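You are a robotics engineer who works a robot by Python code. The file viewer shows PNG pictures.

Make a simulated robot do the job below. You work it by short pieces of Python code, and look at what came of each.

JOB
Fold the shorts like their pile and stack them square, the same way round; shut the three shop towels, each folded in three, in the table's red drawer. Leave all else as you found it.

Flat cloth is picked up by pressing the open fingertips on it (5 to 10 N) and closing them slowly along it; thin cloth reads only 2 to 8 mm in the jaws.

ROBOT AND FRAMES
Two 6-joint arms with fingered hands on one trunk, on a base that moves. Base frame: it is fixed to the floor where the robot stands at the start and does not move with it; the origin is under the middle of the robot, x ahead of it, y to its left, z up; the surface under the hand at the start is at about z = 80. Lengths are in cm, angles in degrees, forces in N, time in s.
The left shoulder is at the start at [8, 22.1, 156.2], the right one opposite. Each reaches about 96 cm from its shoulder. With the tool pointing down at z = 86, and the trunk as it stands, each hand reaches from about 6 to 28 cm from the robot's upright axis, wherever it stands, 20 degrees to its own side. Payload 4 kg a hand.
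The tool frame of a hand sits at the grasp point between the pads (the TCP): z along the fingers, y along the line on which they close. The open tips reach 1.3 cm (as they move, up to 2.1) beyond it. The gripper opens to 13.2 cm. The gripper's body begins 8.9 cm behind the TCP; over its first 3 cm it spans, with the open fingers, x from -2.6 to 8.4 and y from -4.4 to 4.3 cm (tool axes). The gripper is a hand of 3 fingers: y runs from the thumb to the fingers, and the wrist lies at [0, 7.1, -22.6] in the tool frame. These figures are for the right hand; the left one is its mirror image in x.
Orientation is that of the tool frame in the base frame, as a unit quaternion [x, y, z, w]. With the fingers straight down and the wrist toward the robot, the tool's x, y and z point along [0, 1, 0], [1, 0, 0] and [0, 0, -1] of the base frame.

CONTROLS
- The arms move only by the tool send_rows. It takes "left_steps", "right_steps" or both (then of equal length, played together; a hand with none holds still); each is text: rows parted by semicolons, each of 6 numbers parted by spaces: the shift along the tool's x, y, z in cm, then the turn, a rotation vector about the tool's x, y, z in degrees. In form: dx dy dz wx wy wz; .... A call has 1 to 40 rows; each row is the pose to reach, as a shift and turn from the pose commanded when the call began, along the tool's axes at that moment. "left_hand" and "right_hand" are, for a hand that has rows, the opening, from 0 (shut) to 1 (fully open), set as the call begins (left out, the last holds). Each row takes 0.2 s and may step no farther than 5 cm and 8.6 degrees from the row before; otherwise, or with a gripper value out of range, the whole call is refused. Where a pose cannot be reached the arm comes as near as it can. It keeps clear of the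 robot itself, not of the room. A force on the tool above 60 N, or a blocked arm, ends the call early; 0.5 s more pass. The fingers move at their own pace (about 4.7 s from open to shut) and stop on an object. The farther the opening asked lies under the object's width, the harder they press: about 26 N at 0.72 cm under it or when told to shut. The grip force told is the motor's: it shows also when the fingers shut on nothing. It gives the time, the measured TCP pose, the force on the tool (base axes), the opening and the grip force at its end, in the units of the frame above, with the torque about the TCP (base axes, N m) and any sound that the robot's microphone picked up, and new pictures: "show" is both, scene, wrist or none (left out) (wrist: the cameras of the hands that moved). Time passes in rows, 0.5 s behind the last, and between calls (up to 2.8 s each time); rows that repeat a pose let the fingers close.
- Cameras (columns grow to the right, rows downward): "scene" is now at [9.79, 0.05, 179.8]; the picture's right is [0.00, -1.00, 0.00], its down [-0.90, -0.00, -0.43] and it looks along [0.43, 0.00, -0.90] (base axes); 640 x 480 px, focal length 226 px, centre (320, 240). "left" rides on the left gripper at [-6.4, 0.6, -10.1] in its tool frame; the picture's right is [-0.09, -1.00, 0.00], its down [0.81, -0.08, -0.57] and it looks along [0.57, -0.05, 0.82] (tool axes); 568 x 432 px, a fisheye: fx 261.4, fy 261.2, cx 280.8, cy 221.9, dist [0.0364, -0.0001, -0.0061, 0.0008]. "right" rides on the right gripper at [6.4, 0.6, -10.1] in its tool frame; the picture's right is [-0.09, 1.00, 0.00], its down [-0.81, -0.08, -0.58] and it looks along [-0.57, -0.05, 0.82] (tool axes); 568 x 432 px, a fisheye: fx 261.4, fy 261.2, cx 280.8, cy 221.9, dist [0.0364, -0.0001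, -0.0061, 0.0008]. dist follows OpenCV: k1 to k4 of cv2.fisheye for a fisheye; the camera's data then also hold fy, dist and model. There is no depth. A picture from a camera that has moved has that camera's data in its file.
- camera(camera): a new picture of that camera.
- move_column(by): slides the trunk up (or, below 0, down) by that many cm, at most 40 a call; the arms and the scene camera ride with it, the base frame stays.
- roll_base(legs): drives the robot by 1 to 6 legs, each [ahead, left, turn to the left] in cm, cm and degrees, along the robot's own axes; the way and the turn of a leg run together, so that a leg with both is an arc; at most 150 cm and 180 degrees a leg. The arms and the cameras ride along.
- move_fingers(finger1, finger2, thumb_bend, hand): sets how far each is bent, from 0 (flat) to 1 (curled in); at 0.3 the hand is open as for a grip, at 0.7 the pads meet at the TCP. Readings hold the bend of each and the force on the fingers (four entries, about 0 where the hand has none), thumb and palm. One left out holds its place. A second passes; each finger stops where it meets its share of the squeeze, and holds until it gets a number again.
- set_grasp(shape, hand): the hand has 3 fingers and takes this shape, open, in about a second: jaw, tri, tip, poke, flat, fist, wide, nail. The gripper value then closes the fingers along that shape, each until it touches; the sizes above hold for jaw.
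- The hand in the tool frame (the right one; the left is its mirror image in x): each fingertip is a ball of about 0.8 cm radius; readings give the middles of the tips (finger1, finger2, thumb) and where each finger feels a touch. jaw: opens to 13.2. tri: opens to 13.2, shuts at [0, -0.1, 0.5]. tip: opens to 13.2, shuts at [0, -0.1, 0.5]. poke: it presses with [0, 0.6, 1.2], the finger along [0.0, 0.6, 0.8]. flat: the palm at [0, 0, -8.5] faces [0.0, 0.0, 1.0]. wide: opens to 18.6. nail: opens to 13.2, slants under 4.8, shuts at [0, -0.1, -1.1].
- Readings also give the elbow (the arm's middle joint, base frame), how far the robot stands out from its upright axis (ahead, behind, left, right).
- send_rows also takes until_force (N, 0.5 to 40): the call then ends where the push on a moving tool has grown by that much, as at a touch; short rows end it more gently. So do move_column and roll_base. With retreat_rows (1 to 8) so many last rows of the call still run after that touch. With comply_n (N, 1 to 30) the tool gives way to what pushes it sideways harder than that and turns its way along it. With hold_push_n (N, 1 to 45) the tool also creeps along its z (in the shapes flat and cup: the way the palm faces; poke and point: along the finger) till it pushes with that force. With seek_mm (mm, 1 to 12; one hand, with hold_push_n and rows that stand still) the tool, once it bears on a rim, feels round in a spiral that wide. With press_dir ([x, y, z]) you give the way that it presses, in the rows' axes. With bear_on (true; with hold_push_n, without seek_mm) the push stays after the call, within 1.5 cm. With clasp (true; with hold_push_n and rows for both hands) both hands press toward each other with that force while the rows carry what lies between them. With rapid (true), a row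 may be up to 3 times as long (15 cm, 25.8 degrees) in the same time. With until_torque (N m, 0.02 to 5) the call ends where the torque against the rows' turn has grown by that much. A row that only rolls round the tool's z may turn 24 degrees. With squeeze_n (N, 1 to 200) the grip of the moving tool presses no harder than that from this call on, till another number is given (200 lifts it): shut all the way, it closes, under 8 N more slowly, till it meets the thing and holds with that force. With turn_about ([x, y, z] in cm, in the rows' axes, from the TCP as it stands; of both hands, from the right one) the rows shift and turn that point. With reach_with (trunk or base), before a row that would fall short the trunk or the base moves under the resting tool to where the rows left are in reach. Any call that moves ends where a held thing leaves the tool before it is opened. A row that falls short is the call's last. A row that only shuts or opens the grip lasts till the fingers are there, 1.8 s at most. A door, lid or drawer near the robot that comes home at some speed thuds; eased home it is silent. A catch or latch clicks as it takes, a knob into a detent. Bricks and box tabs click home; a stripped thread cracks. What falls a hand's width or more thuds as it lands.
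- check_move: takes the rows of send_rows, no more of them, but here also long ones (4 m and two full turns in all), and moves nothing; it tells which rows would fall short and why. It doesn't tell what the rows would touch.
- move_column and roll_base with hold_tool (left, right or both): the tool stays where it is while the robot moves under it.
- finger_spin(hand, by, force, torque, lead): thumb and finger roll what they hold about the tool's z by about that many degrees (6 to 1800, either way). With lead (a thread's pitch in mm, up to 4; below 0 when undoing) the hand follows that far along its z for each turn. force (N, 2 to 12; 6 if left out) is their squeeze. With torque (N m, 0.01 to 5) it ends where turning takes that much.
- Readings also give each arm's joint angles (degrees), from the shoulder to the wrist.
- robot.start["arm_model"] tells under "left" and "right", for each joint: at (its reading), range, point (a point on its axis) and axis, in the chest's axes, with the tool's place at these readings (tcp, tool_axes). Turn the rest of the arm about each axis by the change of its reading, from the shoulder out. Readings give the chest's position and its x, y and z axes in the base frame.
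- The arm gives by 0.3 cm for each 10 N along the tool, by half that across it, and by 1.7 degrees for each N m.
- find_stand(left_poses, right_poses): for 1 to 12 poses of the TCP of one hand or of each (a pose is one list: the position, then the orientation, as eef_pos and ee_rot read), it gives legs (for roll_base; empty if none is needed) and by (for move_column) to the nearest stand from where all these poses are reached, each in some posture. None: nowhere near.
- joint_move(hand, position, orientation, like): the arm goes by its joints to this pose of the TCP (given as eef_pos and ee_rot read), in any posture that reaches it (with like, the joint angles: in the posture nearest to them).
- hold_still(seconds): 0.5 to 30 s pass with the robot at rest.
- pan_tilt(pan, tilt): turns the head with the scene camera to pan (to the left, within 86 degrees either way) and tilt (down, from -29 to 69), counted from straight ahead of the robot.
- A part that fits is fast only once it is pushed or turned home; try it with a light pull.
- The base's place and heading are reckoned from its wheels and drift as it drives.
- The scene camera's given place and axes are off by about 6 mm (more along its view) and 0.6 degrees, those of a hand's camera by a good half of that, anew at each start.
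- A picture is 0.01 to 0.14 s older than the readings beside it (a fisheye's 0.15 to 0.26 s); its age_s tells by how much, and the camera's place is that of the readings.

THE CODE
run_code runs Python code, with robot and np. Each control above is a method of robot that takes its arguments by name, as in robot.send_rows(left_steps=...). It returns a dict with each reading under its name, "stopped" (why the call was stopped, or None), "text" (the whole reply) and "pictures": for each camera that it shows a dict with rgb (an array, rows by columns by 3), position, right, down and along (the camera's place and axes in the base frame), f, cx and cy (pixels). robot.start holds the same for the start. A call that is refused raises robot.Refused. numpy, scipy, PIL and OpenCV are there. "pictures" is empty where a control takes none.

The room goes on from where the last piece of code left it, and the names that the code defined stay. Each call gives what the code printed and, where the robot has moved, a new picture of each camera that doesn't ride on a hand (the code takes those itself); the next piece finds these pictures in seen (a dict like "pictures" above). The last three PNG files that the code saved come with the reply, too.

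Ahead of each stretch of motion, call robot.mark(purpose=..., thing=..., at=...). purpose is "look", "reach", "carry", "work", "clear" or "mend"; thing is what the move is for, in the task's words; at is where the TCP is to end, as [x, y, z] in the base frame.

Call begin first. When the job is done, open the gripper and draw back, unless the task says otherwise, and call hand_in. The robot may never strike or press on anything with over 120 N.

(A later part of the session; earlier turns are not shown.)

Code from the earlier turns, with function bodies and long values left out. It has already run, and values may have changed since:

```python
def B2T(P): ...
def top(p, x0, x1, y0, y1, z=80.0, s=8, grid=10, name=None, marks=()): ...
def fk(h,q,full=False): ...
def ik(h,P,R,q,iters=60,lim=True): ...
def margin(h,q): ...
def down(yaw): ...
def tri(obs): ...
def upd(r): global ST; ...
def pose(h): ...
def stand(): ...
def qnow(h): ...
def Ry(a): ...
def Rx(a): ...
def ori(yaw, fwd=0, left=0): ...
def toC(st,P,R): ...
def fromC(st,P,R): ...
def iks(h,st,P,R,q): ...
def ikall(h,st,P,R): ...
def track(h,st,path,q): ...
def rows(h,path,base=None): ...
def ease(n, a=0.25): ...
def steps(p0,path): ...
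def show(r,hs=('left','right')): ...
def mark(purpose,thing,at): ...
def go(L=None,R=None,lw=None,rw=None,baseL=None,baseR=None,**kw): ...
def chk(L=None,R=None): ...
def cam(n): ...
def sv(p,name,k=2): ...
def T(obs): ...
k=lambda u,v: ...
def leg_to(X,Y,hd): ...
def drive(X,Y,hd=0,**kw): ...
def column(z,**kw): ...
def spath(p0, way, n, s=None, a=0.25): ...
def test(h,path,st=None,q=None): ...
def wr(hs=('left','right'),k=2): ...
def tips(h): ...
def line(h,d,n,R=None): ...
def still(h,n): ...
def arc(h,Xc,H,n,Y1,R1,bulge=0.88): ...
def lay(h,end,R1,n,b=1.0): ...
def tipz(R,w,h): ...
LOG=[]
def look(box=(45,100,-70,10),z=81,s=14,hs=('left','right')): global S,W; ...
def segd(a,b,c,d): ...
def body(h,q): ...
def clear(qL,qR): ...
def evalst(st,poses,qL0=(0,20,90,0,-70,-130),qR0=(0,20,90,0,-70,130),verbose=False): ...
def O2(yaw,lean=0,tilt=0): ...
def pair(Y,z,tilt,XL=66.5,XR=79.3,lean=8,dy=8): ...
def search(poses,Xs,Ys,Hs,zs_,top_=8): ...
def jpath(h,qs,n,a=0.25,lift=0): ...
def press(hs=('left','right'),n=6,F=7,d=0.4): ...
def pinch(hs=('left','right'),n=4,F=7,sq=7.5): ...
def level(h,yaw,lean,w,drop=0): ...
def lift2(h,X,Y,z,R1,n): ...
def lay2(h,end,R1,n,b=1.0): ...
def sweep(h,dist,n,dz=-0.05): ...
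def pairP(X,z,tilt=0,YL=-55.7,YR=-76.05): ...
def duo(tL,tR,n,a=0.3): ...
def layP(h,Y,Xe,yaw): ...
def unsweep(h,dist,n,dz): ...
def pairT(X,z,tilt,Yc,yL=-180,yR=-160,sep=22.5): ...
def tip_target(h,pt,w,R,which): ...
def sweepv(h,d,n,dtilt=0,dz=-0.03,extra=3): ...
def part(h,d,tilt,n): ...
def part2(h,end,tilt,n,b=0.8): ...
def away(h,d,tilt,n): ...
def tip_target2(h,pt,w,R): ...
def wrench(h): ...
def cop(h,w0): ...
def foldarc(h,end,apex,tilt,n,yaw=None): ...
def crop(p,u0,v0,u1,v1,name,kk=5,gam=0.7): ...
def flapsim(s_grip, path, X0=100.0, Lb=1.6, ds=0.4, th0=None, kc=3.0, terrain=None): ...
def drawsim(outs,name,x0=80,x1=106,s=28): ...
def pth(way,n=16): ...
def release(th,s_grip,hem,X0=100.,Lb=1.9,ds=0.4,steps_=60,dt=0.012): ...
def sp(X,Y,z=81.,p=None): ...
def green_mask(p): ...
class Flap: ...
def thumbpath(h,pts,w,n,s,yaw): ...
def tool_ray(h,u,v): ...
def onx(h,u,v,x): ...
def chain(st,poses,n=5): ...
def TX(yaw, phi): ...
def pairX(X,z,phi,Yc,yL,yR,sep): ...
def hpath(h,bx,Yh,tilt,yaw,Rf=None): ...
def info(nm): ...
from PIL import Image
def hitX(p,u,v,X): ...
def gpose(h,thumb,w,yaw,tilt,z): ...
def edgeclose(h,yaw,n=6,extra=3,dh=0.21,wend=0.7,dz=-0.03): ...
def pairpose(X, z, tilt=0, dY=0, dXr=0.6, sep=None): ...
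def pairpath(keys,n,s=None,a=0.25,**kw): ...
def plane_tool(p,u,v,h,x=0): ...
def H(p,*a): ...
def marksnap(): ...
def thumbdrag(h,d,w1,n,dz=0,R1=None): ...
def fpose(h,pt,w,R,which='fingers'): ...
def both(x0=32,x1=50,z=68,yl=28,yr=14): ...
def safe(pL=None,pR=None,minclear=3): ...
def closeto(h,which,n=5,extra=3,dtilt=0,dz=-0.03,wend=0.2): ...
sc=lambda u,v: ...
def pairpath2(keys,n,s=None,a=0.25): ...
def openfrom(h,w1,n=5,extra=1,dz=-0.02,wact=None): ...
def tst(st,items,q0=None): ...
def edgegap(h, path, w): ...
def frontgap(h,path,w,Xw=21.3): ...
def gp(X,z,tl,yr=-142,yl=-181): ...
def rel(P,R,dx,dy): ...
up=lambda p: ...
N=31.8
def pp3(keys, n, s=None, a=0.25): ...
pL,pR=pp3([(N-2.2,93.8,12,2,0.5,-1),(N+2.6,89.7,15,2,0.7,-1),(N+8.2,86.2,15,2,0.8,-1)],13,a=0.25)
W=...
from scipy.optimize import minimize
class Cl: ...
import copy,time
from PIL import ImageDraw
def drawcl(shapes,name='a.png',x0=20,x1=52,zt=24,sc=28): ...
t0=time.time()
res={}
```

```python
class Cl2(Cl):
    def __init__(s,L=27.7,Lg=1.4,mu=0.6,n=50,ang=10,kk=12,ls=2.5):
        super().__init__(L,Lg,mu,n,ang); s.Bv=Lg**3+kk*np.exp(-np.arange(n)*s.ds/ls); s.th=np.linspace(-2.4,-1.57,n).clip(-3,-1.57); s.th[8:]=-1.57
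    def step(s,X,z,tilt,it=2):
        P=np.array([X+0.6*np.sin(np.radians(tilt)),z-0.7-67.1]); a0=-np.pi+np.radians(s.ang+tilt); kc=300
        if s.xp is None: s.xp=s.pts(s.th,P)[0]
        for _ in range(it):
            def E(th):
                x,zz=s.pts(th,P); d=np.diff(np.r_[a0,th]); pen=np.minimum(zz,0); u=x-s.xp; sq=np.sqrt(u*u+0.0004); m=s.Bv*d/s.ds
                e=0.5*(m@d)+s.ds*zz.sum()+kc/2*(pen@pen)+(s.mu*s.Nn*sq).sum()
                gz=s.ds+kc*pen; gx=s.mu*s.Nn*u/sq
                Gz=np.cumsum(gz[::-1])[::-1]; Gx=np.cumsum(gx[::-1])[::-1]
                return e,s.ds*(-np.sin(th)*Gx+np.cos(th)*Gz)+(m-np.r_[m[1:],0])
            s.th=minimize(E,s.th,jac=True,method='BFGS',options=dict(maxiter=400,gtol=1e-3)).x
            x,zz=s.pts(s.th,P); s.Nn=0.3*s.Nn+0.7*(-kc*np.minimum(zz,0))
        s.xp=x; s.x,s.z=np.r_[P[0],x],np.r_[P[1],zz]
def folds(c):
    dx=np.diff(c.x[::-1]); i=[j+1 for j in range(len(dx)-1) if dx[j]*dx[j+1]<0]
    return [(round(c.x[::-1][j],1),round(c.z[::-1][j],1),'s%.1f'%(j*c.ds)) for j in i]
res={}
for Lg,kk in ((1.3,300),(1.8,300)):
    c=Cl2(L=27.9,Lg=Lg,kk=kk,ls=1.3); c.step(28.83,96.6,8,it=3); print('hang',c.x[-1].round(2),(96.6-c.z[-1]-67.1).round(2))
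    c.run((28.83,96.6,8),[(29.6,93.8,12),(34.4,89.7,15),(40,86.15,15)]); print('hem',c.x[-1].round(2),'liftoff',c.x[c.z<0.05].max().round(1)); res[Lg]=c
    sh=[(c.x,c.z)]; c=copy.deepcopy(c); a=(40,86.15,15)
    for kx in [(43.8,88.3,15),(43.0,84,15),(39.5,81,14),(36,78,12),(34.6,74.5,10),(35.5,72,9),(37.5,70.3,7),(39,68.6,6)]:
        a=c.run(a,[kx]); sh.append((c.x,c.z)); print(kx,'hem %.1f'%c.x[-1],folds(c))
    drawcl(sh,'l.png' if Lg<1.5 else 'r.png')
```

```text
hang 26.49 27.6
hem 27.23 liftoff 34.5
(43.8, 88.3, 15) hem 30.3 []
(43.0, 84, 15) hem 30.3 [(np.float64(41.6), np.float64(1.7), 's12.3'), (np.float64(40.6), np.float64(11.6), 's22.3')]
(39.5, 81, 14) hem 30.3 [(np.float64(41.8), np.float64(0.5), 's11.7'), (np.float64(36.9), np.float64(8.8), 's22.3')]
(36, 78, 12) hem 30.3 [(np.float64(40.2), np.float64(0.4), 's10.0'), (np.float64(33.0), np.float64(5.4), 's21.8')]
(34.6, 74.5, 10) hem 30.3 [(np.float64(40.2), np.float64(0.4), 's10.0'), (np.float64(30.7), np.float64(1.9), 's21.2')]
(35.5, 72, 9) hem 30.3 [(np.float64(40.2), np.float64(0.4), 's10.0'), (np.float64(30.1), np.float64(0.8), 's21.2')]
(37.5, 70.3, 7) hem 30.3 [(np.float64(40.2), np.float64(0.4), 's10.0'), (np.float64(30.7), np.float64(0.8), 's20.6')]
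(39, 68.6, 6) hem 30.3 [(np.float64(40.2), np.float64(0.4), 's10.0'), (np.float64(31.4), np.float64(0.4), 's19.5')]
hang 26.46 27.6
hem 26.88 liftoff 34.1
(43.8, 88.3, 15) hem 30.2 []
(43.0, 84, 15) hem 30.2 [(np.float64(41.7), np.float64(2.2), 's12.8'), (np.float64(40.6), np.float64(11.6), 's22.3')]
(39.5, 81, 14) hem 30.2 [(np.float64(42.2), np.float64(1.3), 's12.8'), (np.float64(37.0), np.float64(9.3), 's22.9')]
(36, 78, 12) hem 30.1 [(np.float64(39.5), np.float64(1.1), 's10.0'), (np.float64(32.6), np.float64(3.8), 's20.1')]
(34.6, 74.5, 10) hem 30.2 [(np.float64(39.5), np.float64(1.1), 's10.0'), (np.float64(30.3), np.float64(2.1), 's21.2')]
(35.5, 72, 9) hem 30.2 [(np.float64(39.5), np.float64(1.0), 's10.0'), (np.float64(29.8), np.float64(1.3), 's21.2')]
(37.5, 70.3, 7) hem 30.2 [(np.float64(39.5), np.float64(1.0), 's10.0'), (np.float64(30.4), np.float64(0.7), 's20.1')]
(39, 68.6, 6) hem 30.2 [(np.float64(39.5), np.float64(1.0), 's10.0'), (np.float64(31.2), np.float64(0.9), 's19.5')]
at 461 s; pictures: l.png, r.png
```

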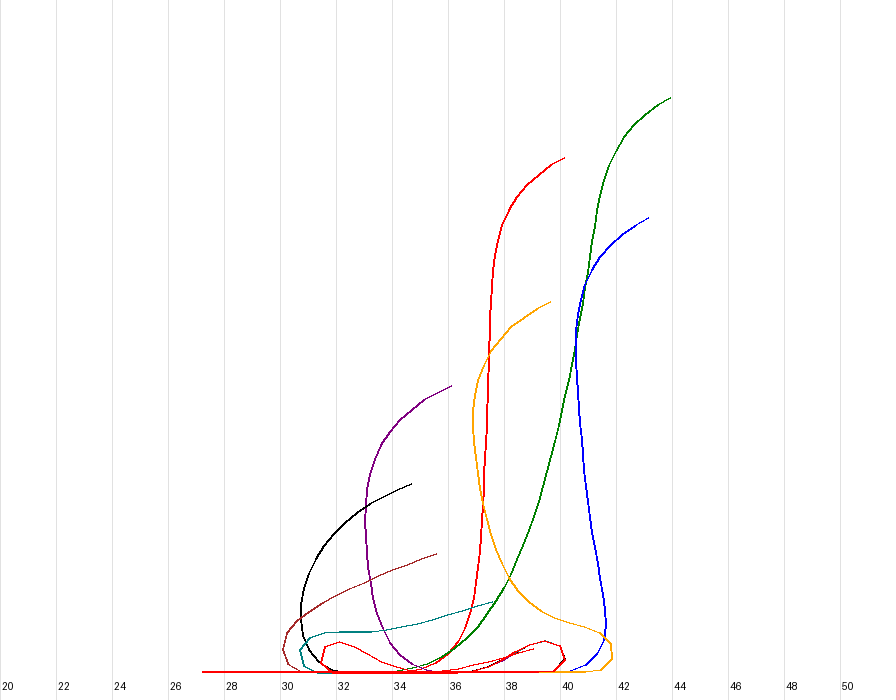

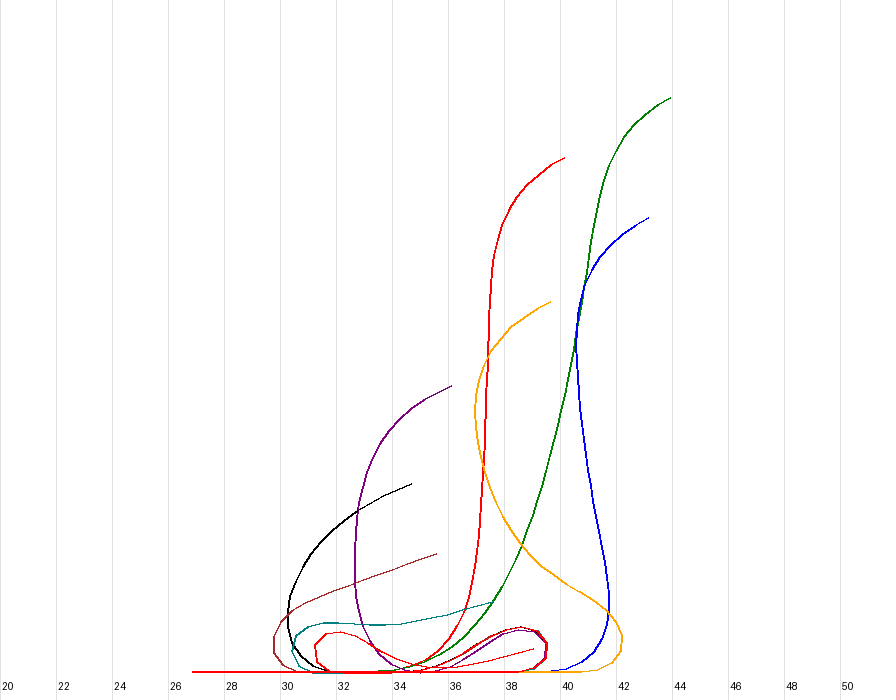

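```python
pL,pR=pp3([(42.6,87.4,15,2,0.7,-1.5),(44.8,89.0,15,2,0.4,-2.1)],7,a=0.3)
if safe(pL,pR):
    mark('work','purple shop towel',pL[-1][0])
    r=go(pL,pR)
    W=wr(); S=cam('scene'); top(S,10,60,5,60,z=67.6,s=16,grid=5,name='a.png')
```

```text
OK every row is in reach | err 0.02 0.01 margin 26.9 19.2 clear 10.8
t 462.9 stopped None
  left [44.75 38.9  88.99] z [ 0.26  0.   -0.97] yaw -179 F [-0.5 -1.2 -0.9] w 0.08 g 14.3 q [ -22.   -8.  100.  -28.  -43. -145.]
  right [45.19 18.36 86.84] z [ 0.26  0.   -0.97] yaw -148 F [ 0.  -0.3 -0.1] w 0.26 g 14.2 q [-14.  -7.  96.  15. -38. 151.]
  stand [ -6.7  29.3  -0.5 149. ]
at 463 s; pictures: scene, l.png, r.png, a.png
```

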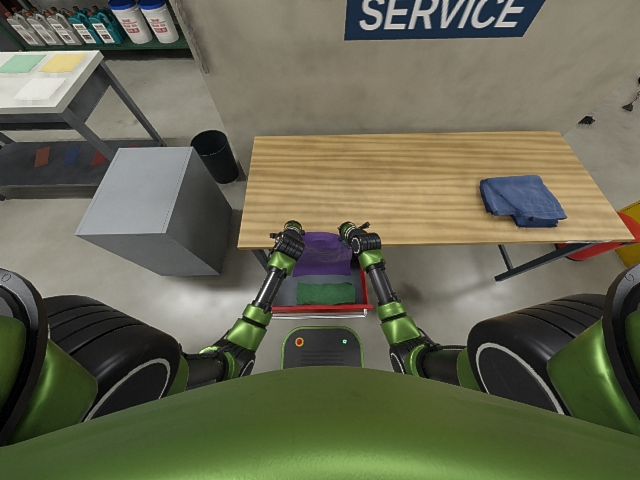

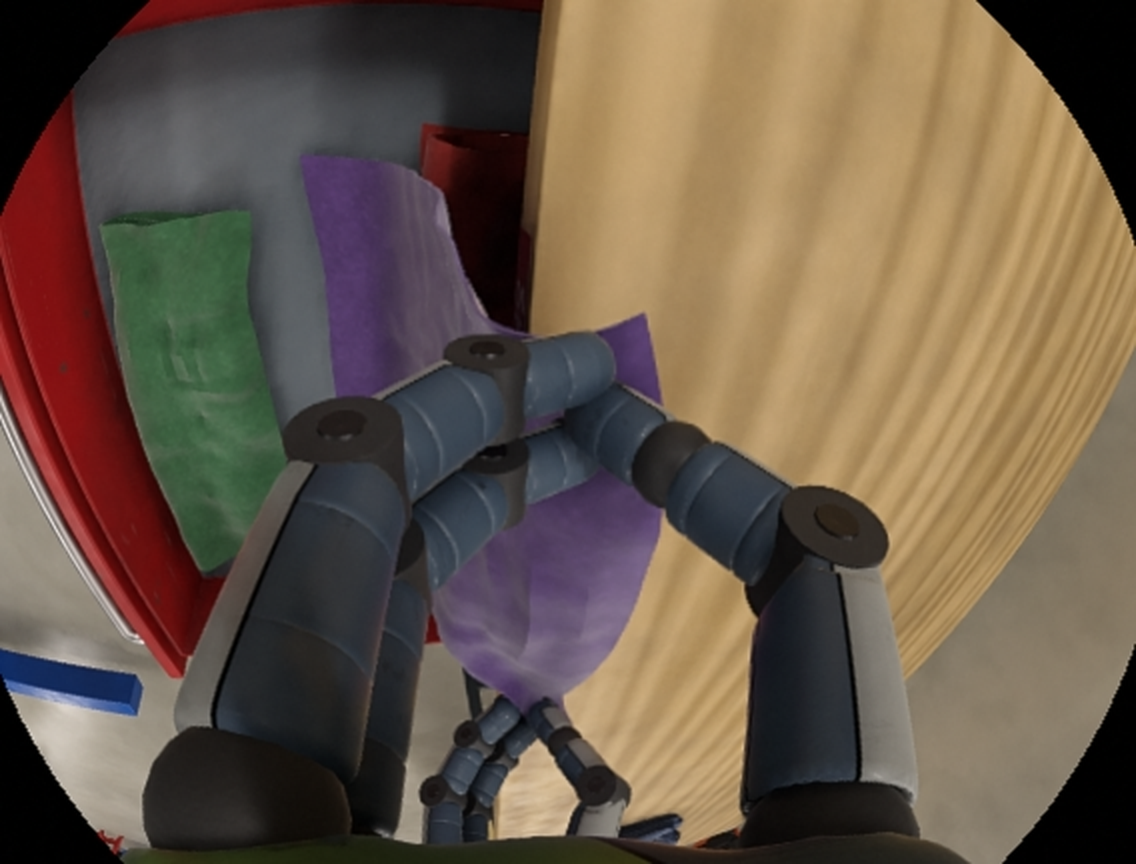

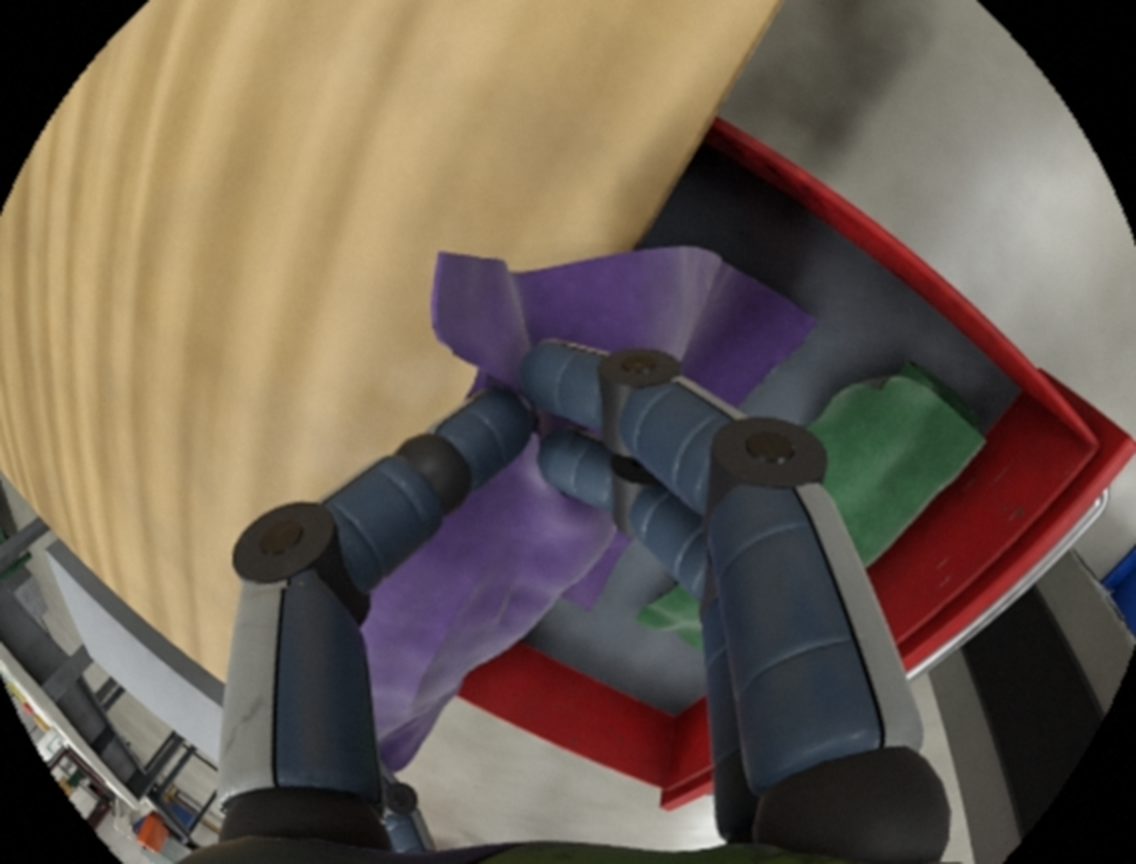

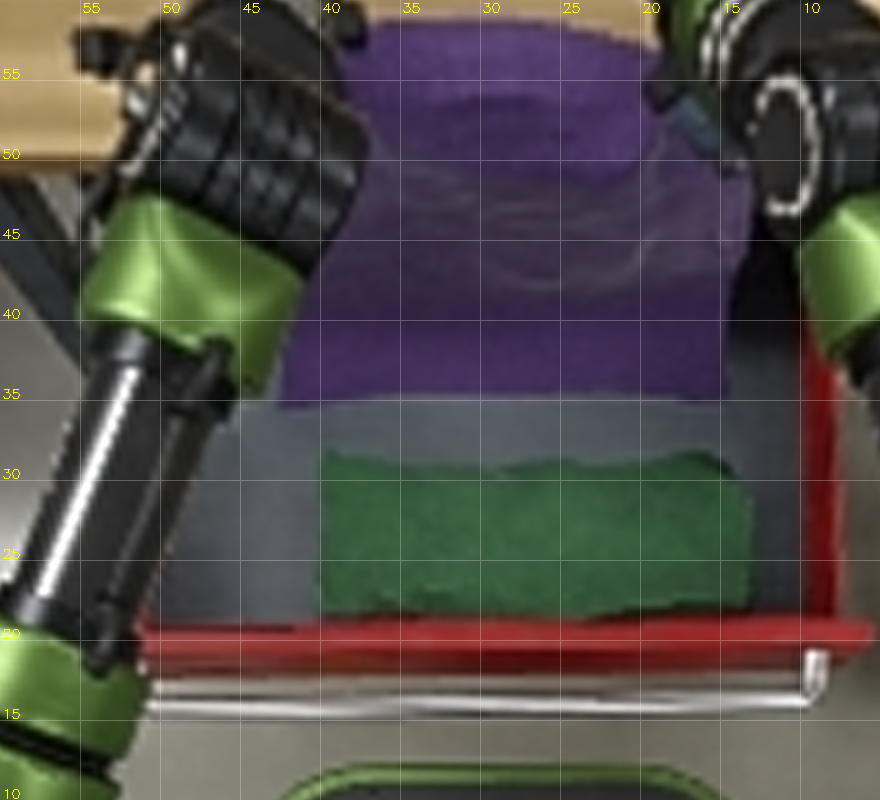

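```python
print('L hem',H(W['left'],(301,156,67.1),(322,260,67.1),(335,395,67.1)),'R',H(W['right'],(817,319,67.1),(742,400,67.1),(590,609,67.1)))
print(len(LOG))
for i,(s_,w_) in enumerate(LOG):
    if i>len(LOG)-32 and 'left' in w_:
        p=w_['left']; Rb=np.array([p['right'],p['down'],p['along']]).T
        Rt=np.array([[-0.09,-1,0],[0.81,-0.08,-0.57],[0.57,-0.05,0.82]]).T
        R=Rb@np.linalg.inv(Rt); P=np.array(p['position'])-R@np.array([-6.4,0.6,-10.1]); print(i,B2T(P).round(1))
```

```text
L hem [(35.1, 43.1, 67.1), (36.1, 36.8, 67.1), (36.0, 27.5, 67.1)] R [(35.3, 15.0, 67.1), (36.1, 21.7, 67.1), (35.2, 43.4, 67.1)]
88
57 [51.8 37.6 86.1]
58 [56.5 37.8 82.9]
59 [58.6 37.9 86.1]
60 [56.8 37.8 83.5]
61 [54.3 39.  89.1]
62 [41.3 28.  75.6]
63 [17.1 28.  73.7]
64 [51.4 38.3 85.8]
65 [52.9 37.9 84.3]
66 [35.5 40.5 92.5]
67 [39.6 40.8 77. ]
68 [36.9 40.7 70.2]
69 [37.9 40.9 71.2]
70 [43.  39.5 69.3]
71 [36.  37.2 71.8]
72 [35.3 37.8 95.3]
73 [45.  38.1 85. ]
74 [38.9 37.7 73.8]
75 [41.2 37.8 69.4]
76 [38.8 38.4 71.9]
77 [42.9 38.5 69. ]
78 [55.9 38.1 88. ]
79 [94.4 37.3 84.8]
80 [44.5 39.2 90.4]
81 [26.4 40.5 69. ]
82 [27.4 40.4 74.5]
83 [27.6 40.  68.7]
84 [29.6 39.7 74.1]
85 [30.8 39.8 74.1]
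86 [44.1 39.5 69.3]
87 [ 99.6 -57.7  91. ]
at 463 s; pictures: none, as the robot has not moved
```

```python
ims=[]
for i in (72,73,74,75):
    s_,w_=LOG[i]; top(w_['left'],22,52,28,50,z=67.3,s=18,grid=2,name='a.png'); ims.append(np.array(Image.open('a.png')))
Image.fromarray(np.hstack(ims)).save('a.png')
Image.fromarray(np.vstack([np.hstack([LOG[i][1]['left']['rgb'] for i in (73,74)]),np.hstack([LOG[i][1]['right']['rgb'] for i in (73,74)])])).save('l.png')
```

```text
at 463 s; pictures: a.png, l.png
```

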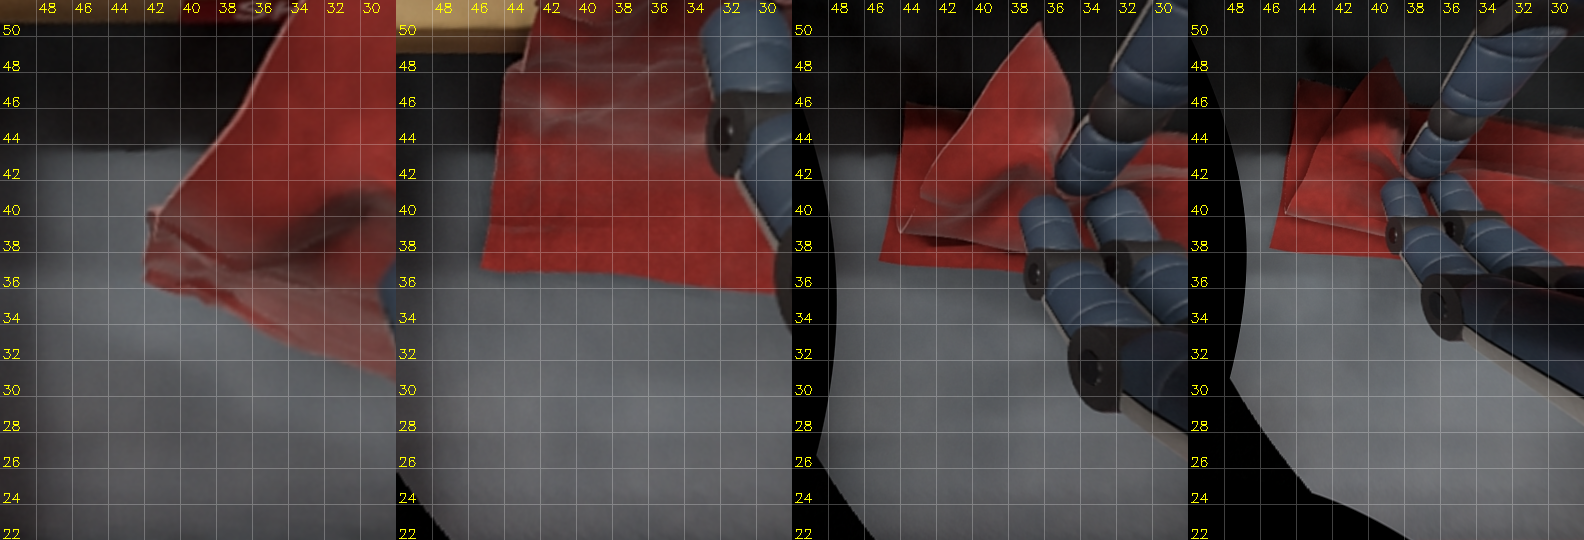

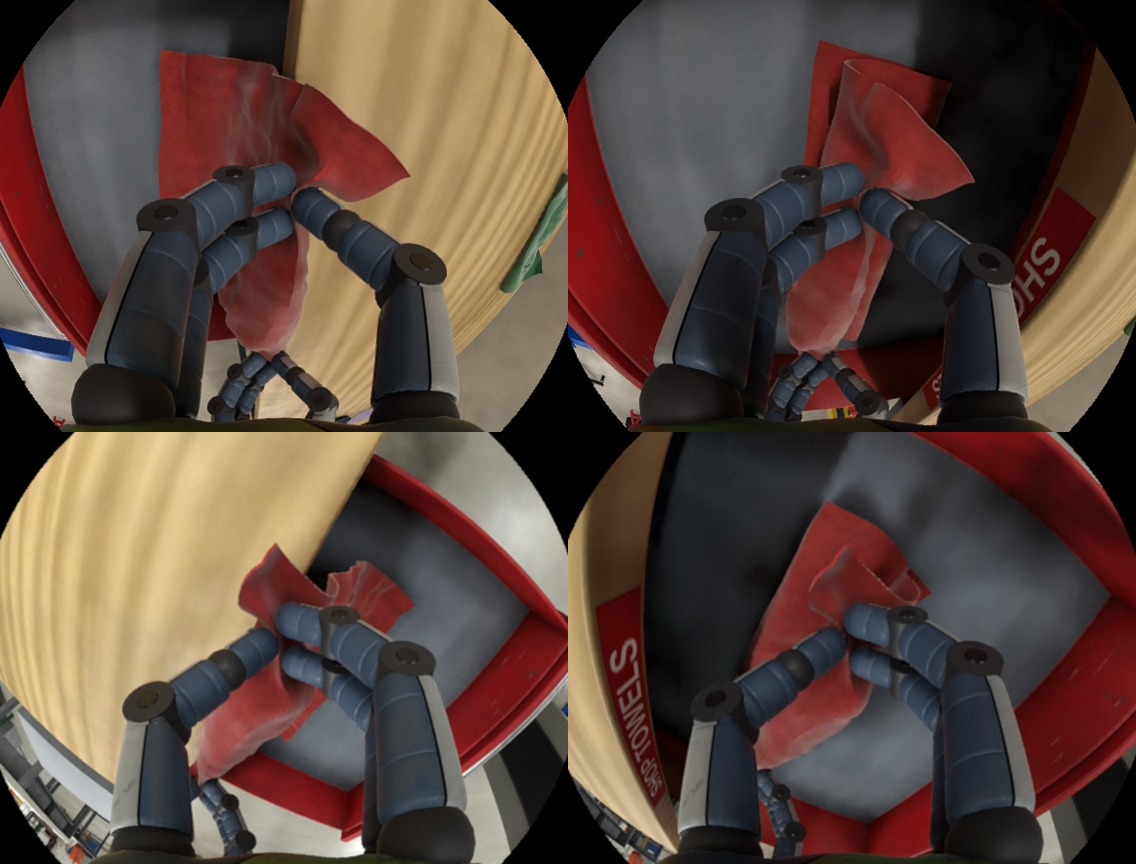

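```python
for mu,L,Lg in ((0.1,27.9,1.5),(0.2,27.4,1.5),(0.35,26.6,1.5)):
    c=Cl2(L=L,Lg=Lg,kk=300,ls=1.3,mu=mu); c.step(28.83,96.6,8,it=3)
    a=c.run((28.83,96.6,8),[(29.6,93.8,12),(34.4,89.7,15),(40,86.15,15),(44.75,89,15)]); print(mu,'hem',c.x[-1].round(2),'liftoff',c.x[c.z<0.05].max().round(1)); res[mu]=copy.deepcopy(c)
    sh=[(c.x,c.z)]
    for kx in [(41,89,15),(39,89,15),(37,89,15),(42,86,15),(42,83.5,15),(40,81,14),(37,78,12),(35.6,74.5,10),(36.5,72,9),(38.5,70.3,7),(40,68.6,6)]:
        a=c.run(a,[kx]); sh.append((c.x,c.z)); print('  ',kx,'hem %.1f'%c.x[-1],folds(c))
    drawcl(sh[:6],{0.1:'l.png',0.2:'r.png',0.35:'a.png'}[mu])
```

```text
0.1 hem 34.35 liftoff 38.8
   (41, 89, 15) hem 33.4 [(np.float64(40.0), np.float64(2.1), 's7.8'), (np.float64(38.8), np.float64(16.5), 's22.3')]
   (39, 89, 15) hem 31.4 [(np.float64(38.0), np.float64(2.1), 's7.8'), (np.float64(36.8), np.float64(16.5), 's22.3')]
   (37, 89, 15) hem 29.4 [(np.float64(36.0), np.float64(2.1), 's7.8'), (np.float64(34.8), np.float64(16.5), 's22.3')]
   (42, 86, 15) hem 29.3 []
   (42, 83.5, 15) hem 29.2 [(np.float64(41.0), np.float64(1.8), 's12.8'), (np.float64(39.6), np.float64(11.2), 's22.3')]
   (40, 81, 14) hem 28.6 [(np.float64(41.4), np.float64(1.1), 's13.4'), (np.float64(37.4), np.float64(9.3), 's22.9')]
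   (37, 78, 12) hem 28.4 [(np.float64(39.1), np.float64(0.8), 's11.2'), (np.float64(33.6), np.float64(3.3), 's19.5')]
   (35.6, 74.5, 10) hem 28.5 [(np.float64(39.5), np.float64(0.4), 's11.2'), (np.float64(31.5), np.float64(2.0), 's21.2')]
   (36.5, 72, 9) hem 28.5 [(np.float64(39.9), np.float64(0.6), 's11.7'), (np.float64(31.4), np.float64(1.2), 's21.8')]
   (38.5, 70.3, 7) hem 28.5 [(np.float64(39.9), np.float64(0.6), 's11.7'), (np.float64(32.0), np.float64(0.6), 's20.6')]
   (40, 68.6, 6) hem 28.5 [(np.float64(39.3), np.float64(0.7), 's11.2'), (np.float64(32.1), np.float64(0.3), 's19.0')]
0.2 hem 34.26 liftoff 38.1
   (41, 89, 15) hem 34.2 [(np.float64(40.2), np.float64(1.9), 's7.1'), (np.float64(38.8), np.float64(16.6), 's21.9')]
   (39, 89, 15) hem 34.1 [(np.float64(39.7), np.float64(1.6), 's6.6'), (np.float64(36.8), np.float64(17.2), 's22.5')]
   (37, 89, 15) hem 33.8 [(np.float64(38.9), np.float64(1.5), 's6.0'), (np.float64(34.9), np.float64(17.2), 's22.5')]
   (42, 86, 15) hem 33.3 [(np.float64(42.0), np.float64(1.3), 's9.3'), (np.float64(39.7), np.float64(14.2), 's22.5')]
   (42, 83.5, 15) hem 33.2 [(np.float64(43.5), np.float64(1.2), 's11.0'), (np.float64(39.6), np.float64(11.8), 's22.5')]
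   (40, 81, 14) hem 33.1 [(np.float64(43.2), np.float64(0.7), 's10.4'), (np.float64(37.3), np.float64(8.9), 's21.9')]
   (37, 78, 12) hem 33.1 [(np.float64(41.5), np.float64(0.8), 's8.8'), (np.float64(33.8), np.float64(4.5), 's20.3')]
   (35.6, 74.5, 10) hem 33.1 [(np.float64(41.5), np.float64(0.7), 's8.8'), (np.float64(31.4), np.float64(1.6), 's20.3')]
   (36.5, 72, 9) hem 33.1 [(np.float64(41.5), np.float64(0.7), 's8.8'), (np.float64(30.9), np.float64(0.6), 's20.3')]
   (38.5, 70.3, 7) hem 33.1 [(np.float64(41.6), np.float64(0.7), 's8.8'), (np.float64(31.5), np.float64(0.6), 's19.7')]
   (40, 68.6, 6) hem 33.1 [(np.float64(41.5), np.float64(0.7), 's8.8'), (np.float64(32.3), np.float64(0.8), 's19.2')]
0.35 hem 34.63 liftoff 37.3
   (41, 89, 15) hem 34.6 [(np.float64(39.9), np.float64(2.5), 's6.9'), (np.float64(38.8), np.float64(16.8), 's21.3')]
   (39, 89, 15) hem 34.6 [(np.float64(39.4), np.float64(1.7), 's5.9'), (np.float64(36.8), np.float64(16.8), 's21.3')]
   (37, 89, 15) hem 34.5 [(np.float64(38.8), np.float64(1.0), 's4.8'), (np.float64(34.9), np.float64(17.3), 's21.8')]
   (42, 86, 15) hem 34.3 [(np.float64(42.1), np.float64(1.4), 's8.5'), (np.float64(39.7), np.float64(13.8), 's21.3')]
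   (42, 83.5, 15) hem 34.3 [(np.float64(43.6), np.float64(1.2), 's10.1'), (np.float64(39.6), np.float64(11.9), 's21.8')]
   (40, 81, 14) hem 34.2 [(np.float64(43.4), np.float64(0.7), 's9.6'), (np.float64(37.4), np.float64(9.0), 's21.3')]
   (37, 78, 12) hem 34.2 [(np.float64(41.7), np.float64(0.8), 's8.0'), (np.float64(33.8), np.float64(4.7), 's19.7')]
   (35.6, 74.5, 10) hem 34.2 [(np.float64(41.7), np.float64(0.8), 's8.0'), (np.float64(31.5), np.float64(1.8), 's19.7')]
   (36.5, 72, 9) hem 34.2 [(np.float64(41.7), np.float64(0.8), 's8.0'), (np.float64(30.9), np.float64(0.8), 's19.7')]
   (38.5, 70.3, 7) hem 34.2 [(np.float64(41.7), np.float64(0.8), 's8.0'), (np.float64(31.5), np.float64(0.8), 's19.2')]
   (40, 68.6, 6) hem 34.2 [(np.float64(41.7), np.float64(0.8), 's8.0'), (np.float64(32.3), np.float64(0.5), 's18.1')]
at 463 s; pictures: l.png, r.png, a.png
```

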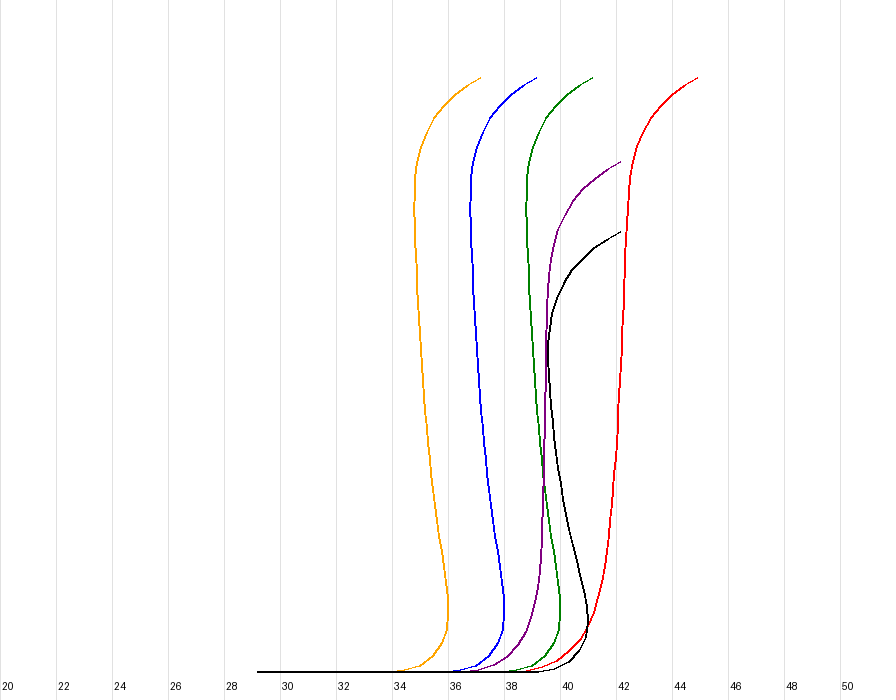

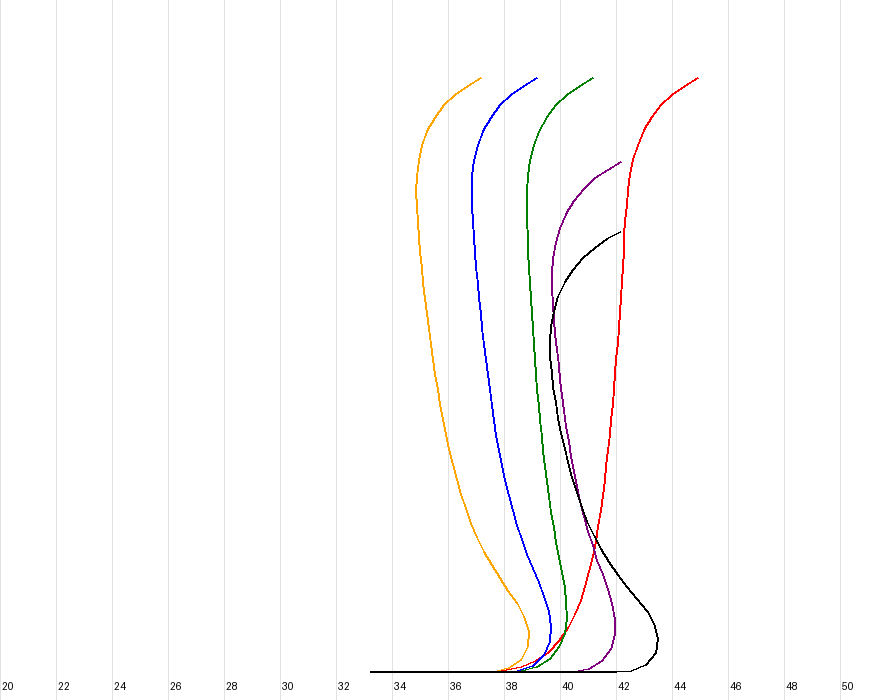

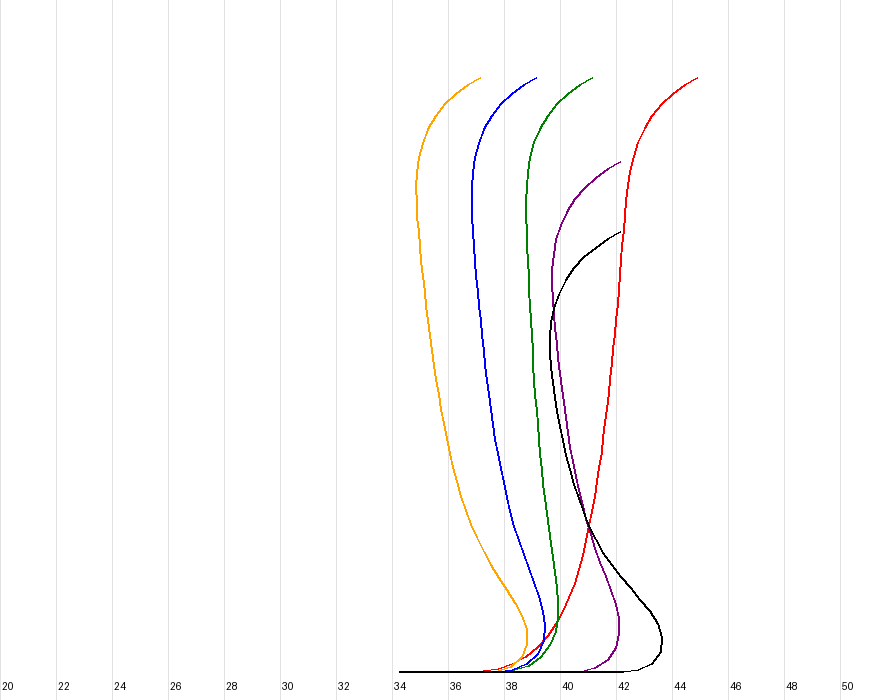

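```python
pL,pR=pp3([(42.4,88.4,15,2,0.4,-2.1),(41.2,86.2,15,2,0.4,-2.0)],7,a=0.3)
if safe(pL,pR):
    mark('work','purple shop towel',pL[-1][0])
    r=go(pL,pR)
    W=wr(); S=cam('scene'); top(S,10,60,5,60,z=67.6,s=16,grid=5,name='a.png')
```

```text
OK every row is in reach | err 0.02 0.01 margin 27.3 19.3 clear 10.8
t 465.1 stopped None
  left [41.26 39.01 86.19] z [ 0.25  0.   -0.97] yaw -179 F [ 0.1 -0.9  0. ] w 0.08 g 14.1 q [ -24.  -12.   99.  -32.  -40. -139.]
  right [41.55 18.37 84.21] z [ 0.26 -0.   -0.97] yaw -148 F [0.9 0.3 0.7] w 0.26 g 14.0 q [-15. -12.  96.  14. -32. 153.]
  stand [ -6.7  29.3  -0.5 149. ]
at 465 s; pictures: scene, l.png, r.png, a.png
```

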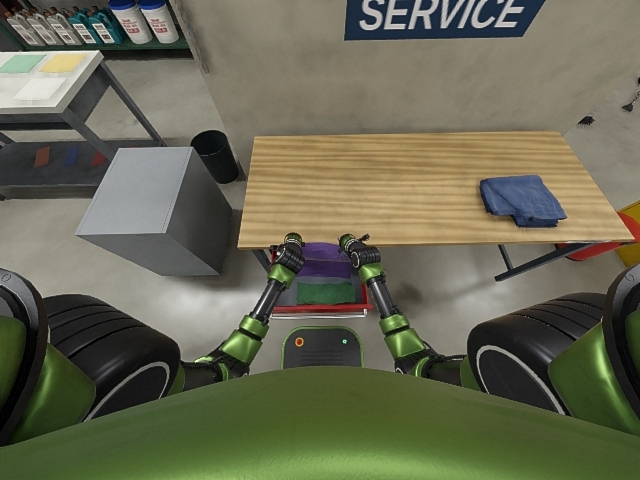

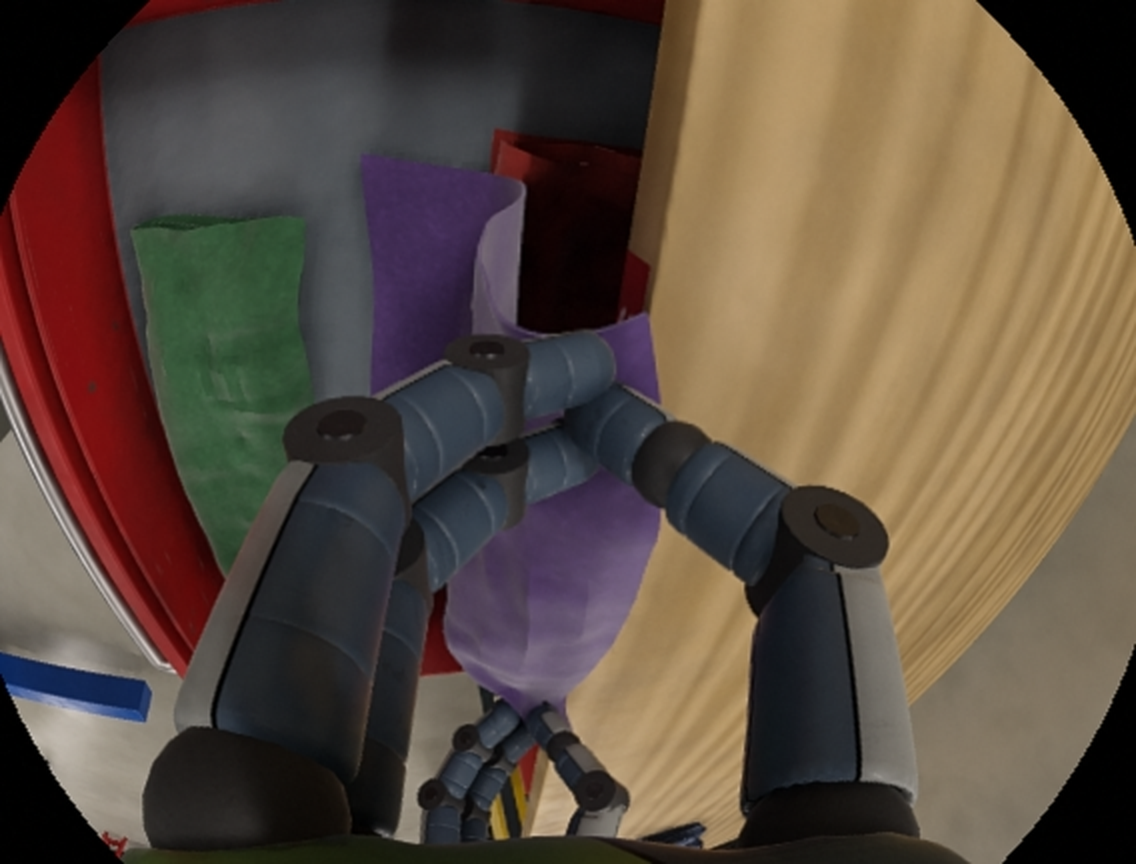

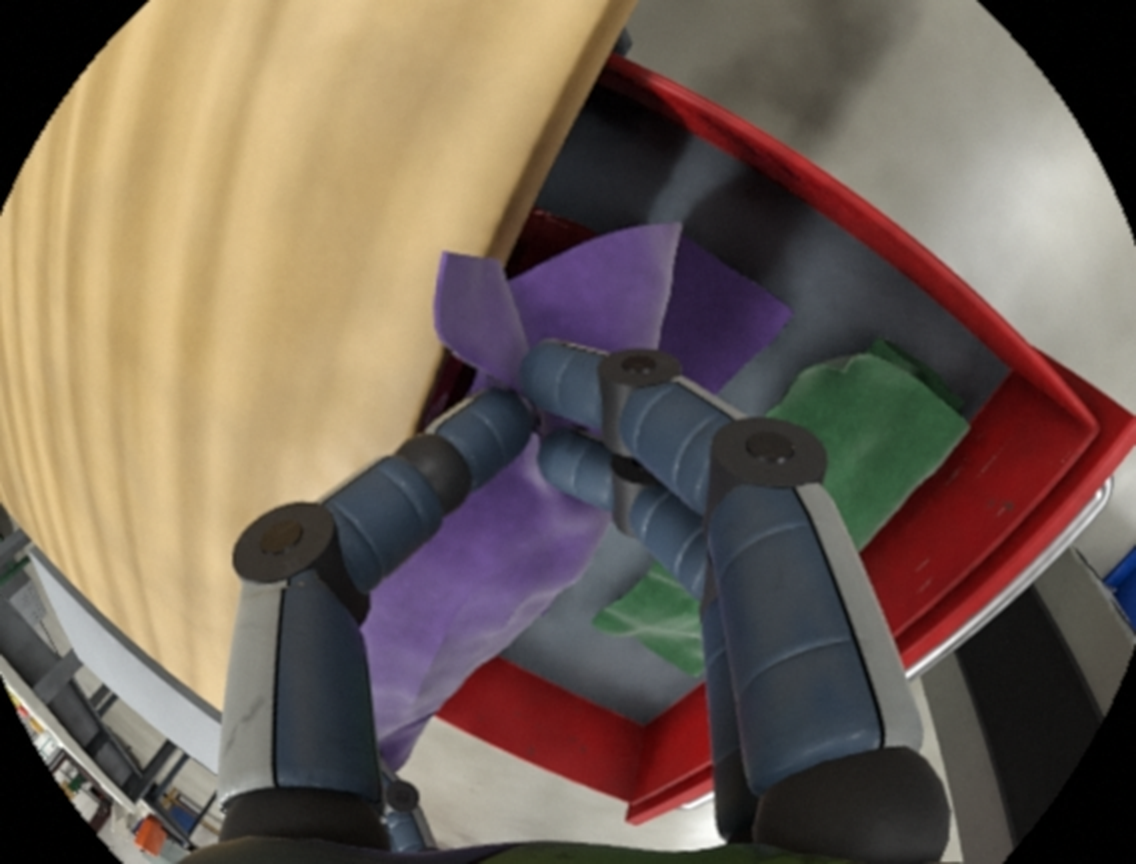

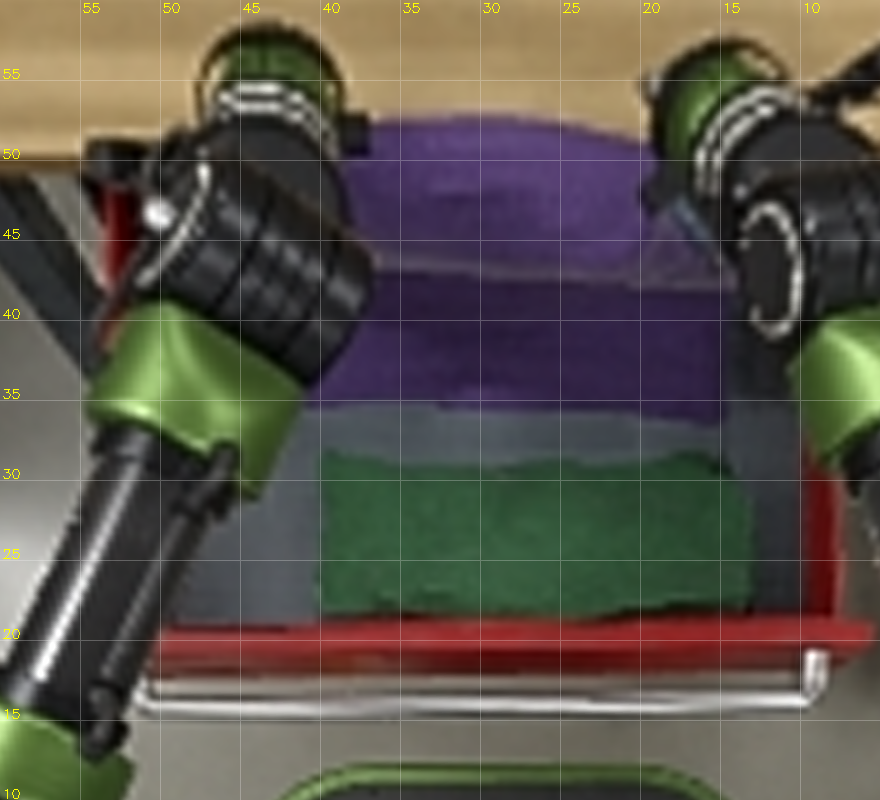

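```python
print('L hem',H(W['left'],(362,155,67.1),(372,260,67.1),(371,390,67.1)),'fold',H(W['left'],(526,190,69),(526,190,70),(519,300,69.5),(490,173,67.5)))
print('R',H(W['right'],(792,315,67.1),(722,388,67.1),(682,235,67.2)))
for mu,L,Lg in ((0.2,27.4,1.5),(0.17,27.9,1.5),(0.2,27.9,1.8)):
    c=Cl2(L=L,Lg=Lg,kk=300,ls=1.3,mu=mu); c.step(28.83,96.6,8,it=3)
    a=c.run((28.83,96.6,8),[(29.6,93.8,12),(34.4,89.7,15),(40,86.15,15),(44.75+1.0,89,15),(42.4,88.4,15),(41.26,86.2,15)]); print(mu,L,'hem',c.x[-1].round(2),folds(c))
    sh=[(c.x,c.z)]
    for kx in [(41.2,83.2,15),(39.8,80.2,14),(38.2,77.5,12),(37.6,74.5,10),(38.6,72,10),(40.6,70.5,10),(42,69,10)]:
        a=c.run(a,[kx]); sh.append((c.x,c.z)); print('  ',kx,'hem %.1f'%c.x[-1],folds(c))
drawcl(sh)
```

```text
L hem [(35.2, 43.3, 67.1), (35.7, 37.5, 67.1), (35.1, 29.4, 67.1)] fold [(43.5, 41.7, 69.0), (43.3, 41.9, 70.0), (43.5, 35.9, 69.5), (41.9, 42.4, 67.5)]
R [(33.7, 15.5, 67.1), (34.6, 21.0, 67.1), (40.8, 15.0, 67.2)]
0.2 27.4 hem 35.1 [(np.float64(42.9), np.float64(1.0), 's8.2'), (np.float64(39.0), np.float64(14.4), 's22.5')]
   (41.2, 83.2, 15) hem 35.0 [(np.float64(44.2), np.float64(1.0), 's9.9'), (np.float64(38.8), np.float64(11.5), 's22.5')]
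   (39.8, 80.2, 14) hem 34.9 [(np.float64(42.6), np.float64(0.8), 's8.2'), (np.float64(36.6), np.float64(3.2), 's17.0')]
   (38.2, 77.5, 12) hem 34.9 [(np.float64(42.7), np.float64(0.8), 's8.2'), (np.float64(34.4), np.float64(2.5), 's18.6')]
   (37.6, 74.5, 10) hem 34.9 [(np.float64(42.8), np.float64(0.7), 's8.2'), (np.float64(32.7), np.float64(1.4), 's19.7')]
   (38.6, 72, 10) hem 34.9 [(np.float64(42.8), np.float64(0.7), 's8.2'), (np.float64(32.3), np.float64(0.7), 's19.7')]
   (40.6, 70.5, 10) hem 34.9 [(np.float64(42.8), np.float64(0.7), 's8.2'), (np.float64(33.0), np.float64(0.8), 's19.2')]
   (42, 69, 10) hem 34.9 [(np.float64(42.8), np.float64(0.7), 's8.2'), (np.float64(33.8), np.float64(0.4), 's18.1')]
0.17 27.9 hem 34.62 [(np.float64(42.9), np.float64(1.2), 's8.9'), (np.float64(39.0), np.float64(14.3), 's22.9')]
   (41.2, 83.2, 15) hem 34.5 [(np.float64(44.2), np.float64(0.7), 's10.0'), (np.float64(38.8), np.float64(11.4), 's22.9')]
   (39.8, 80.2, 14) hem 34.4 [(np.float64(42.5), np.float64(0.6), 's8.4'), (np.float64(36.5), np.float64(3.1), 's17.3')]
   (38.2, 77.5, 12) hem 34.4 [(np.float64(42.6), np.float64(0.5), 's8.4'), (np.float64(34.3), np.float64(2.4), 's19.0')]
   (37.6, 74.5, 10) hem 34.4 [(np.float64(42.7), np.float64(0.9), 's8.9'), (np.float64(32.6), np.float64(1.3), 's20.1')]
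   (38.6, 72, 10) hem 34.4 [(np.float64(42.8), np.float64(0.8), 's8.9'), (np.float64(32.3), np.float64(1.1), 's20.6')]
   (40.6, 70.5, 10) hem 34.4 [(np.float64(42.8), np.float64(0.8), 's8.9'), (np.float64(33.0), np.float64(0.6), 's19.5')]
   (42, 69, 10) hem 34.4 [(np.float64(42.8), np.float64(0.8), 's8.9'), (np.float64(33.8), np.float64(0.8), 's19.0')]
0.2 27.9 hem 34.3 [(np.float64(42.8), np.float64(1.6), 's9.5'), (np.float64(39.0), np.float64(14.3), 's22.9')]
   (41.2, 83.2, 15) hem 34.1 [(np.float64(44.3), np.float64(1.0), 's10.6'), (np.float64(38.8), np.float64(11.4), 's22.9')]
   (39.8, 80.2, 14) hem 34.0 [(np.float64(43.8), np.float64(0.6), 's10.0'), (np.float64(37.0), np.float64(7.5), 's21.8')]
   (38.2, 77.5, 12) hem 34.1 [(np.float64(42.6), np.float64(0.7), 's8.9'), (np.float64(34.5), np.float64(3.4), 's20.1')]
   (37.6, 74.5, 10) hem 34.1 [(np.float64(42.7), np.float64(0.6), 's8.9'), (np.float64(32.9), np.float64(1.8), 's20.6')]
   (38.6, 72, 10) hem 34.1 [(np.float64(42.8), np.float64(0.6), 's8.9'), (np.float64(32.5), np.float64(1.0), 's20.6')]
   (40.6, 70.5, 10) hem 34.1 [(np.float64(42.8), np.float64(0.6), 's8.9'), (np.float64(33.3), np.float64(1.0), 's20.1')]
   (42, 69, 10) hem 34.1 [(np.float64(42.8), np.float64(0.6), 's8.9'), (np.float64(34.0), np.float64(0.6), 's19.0')]
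at 465 s; pictures: a.png
```

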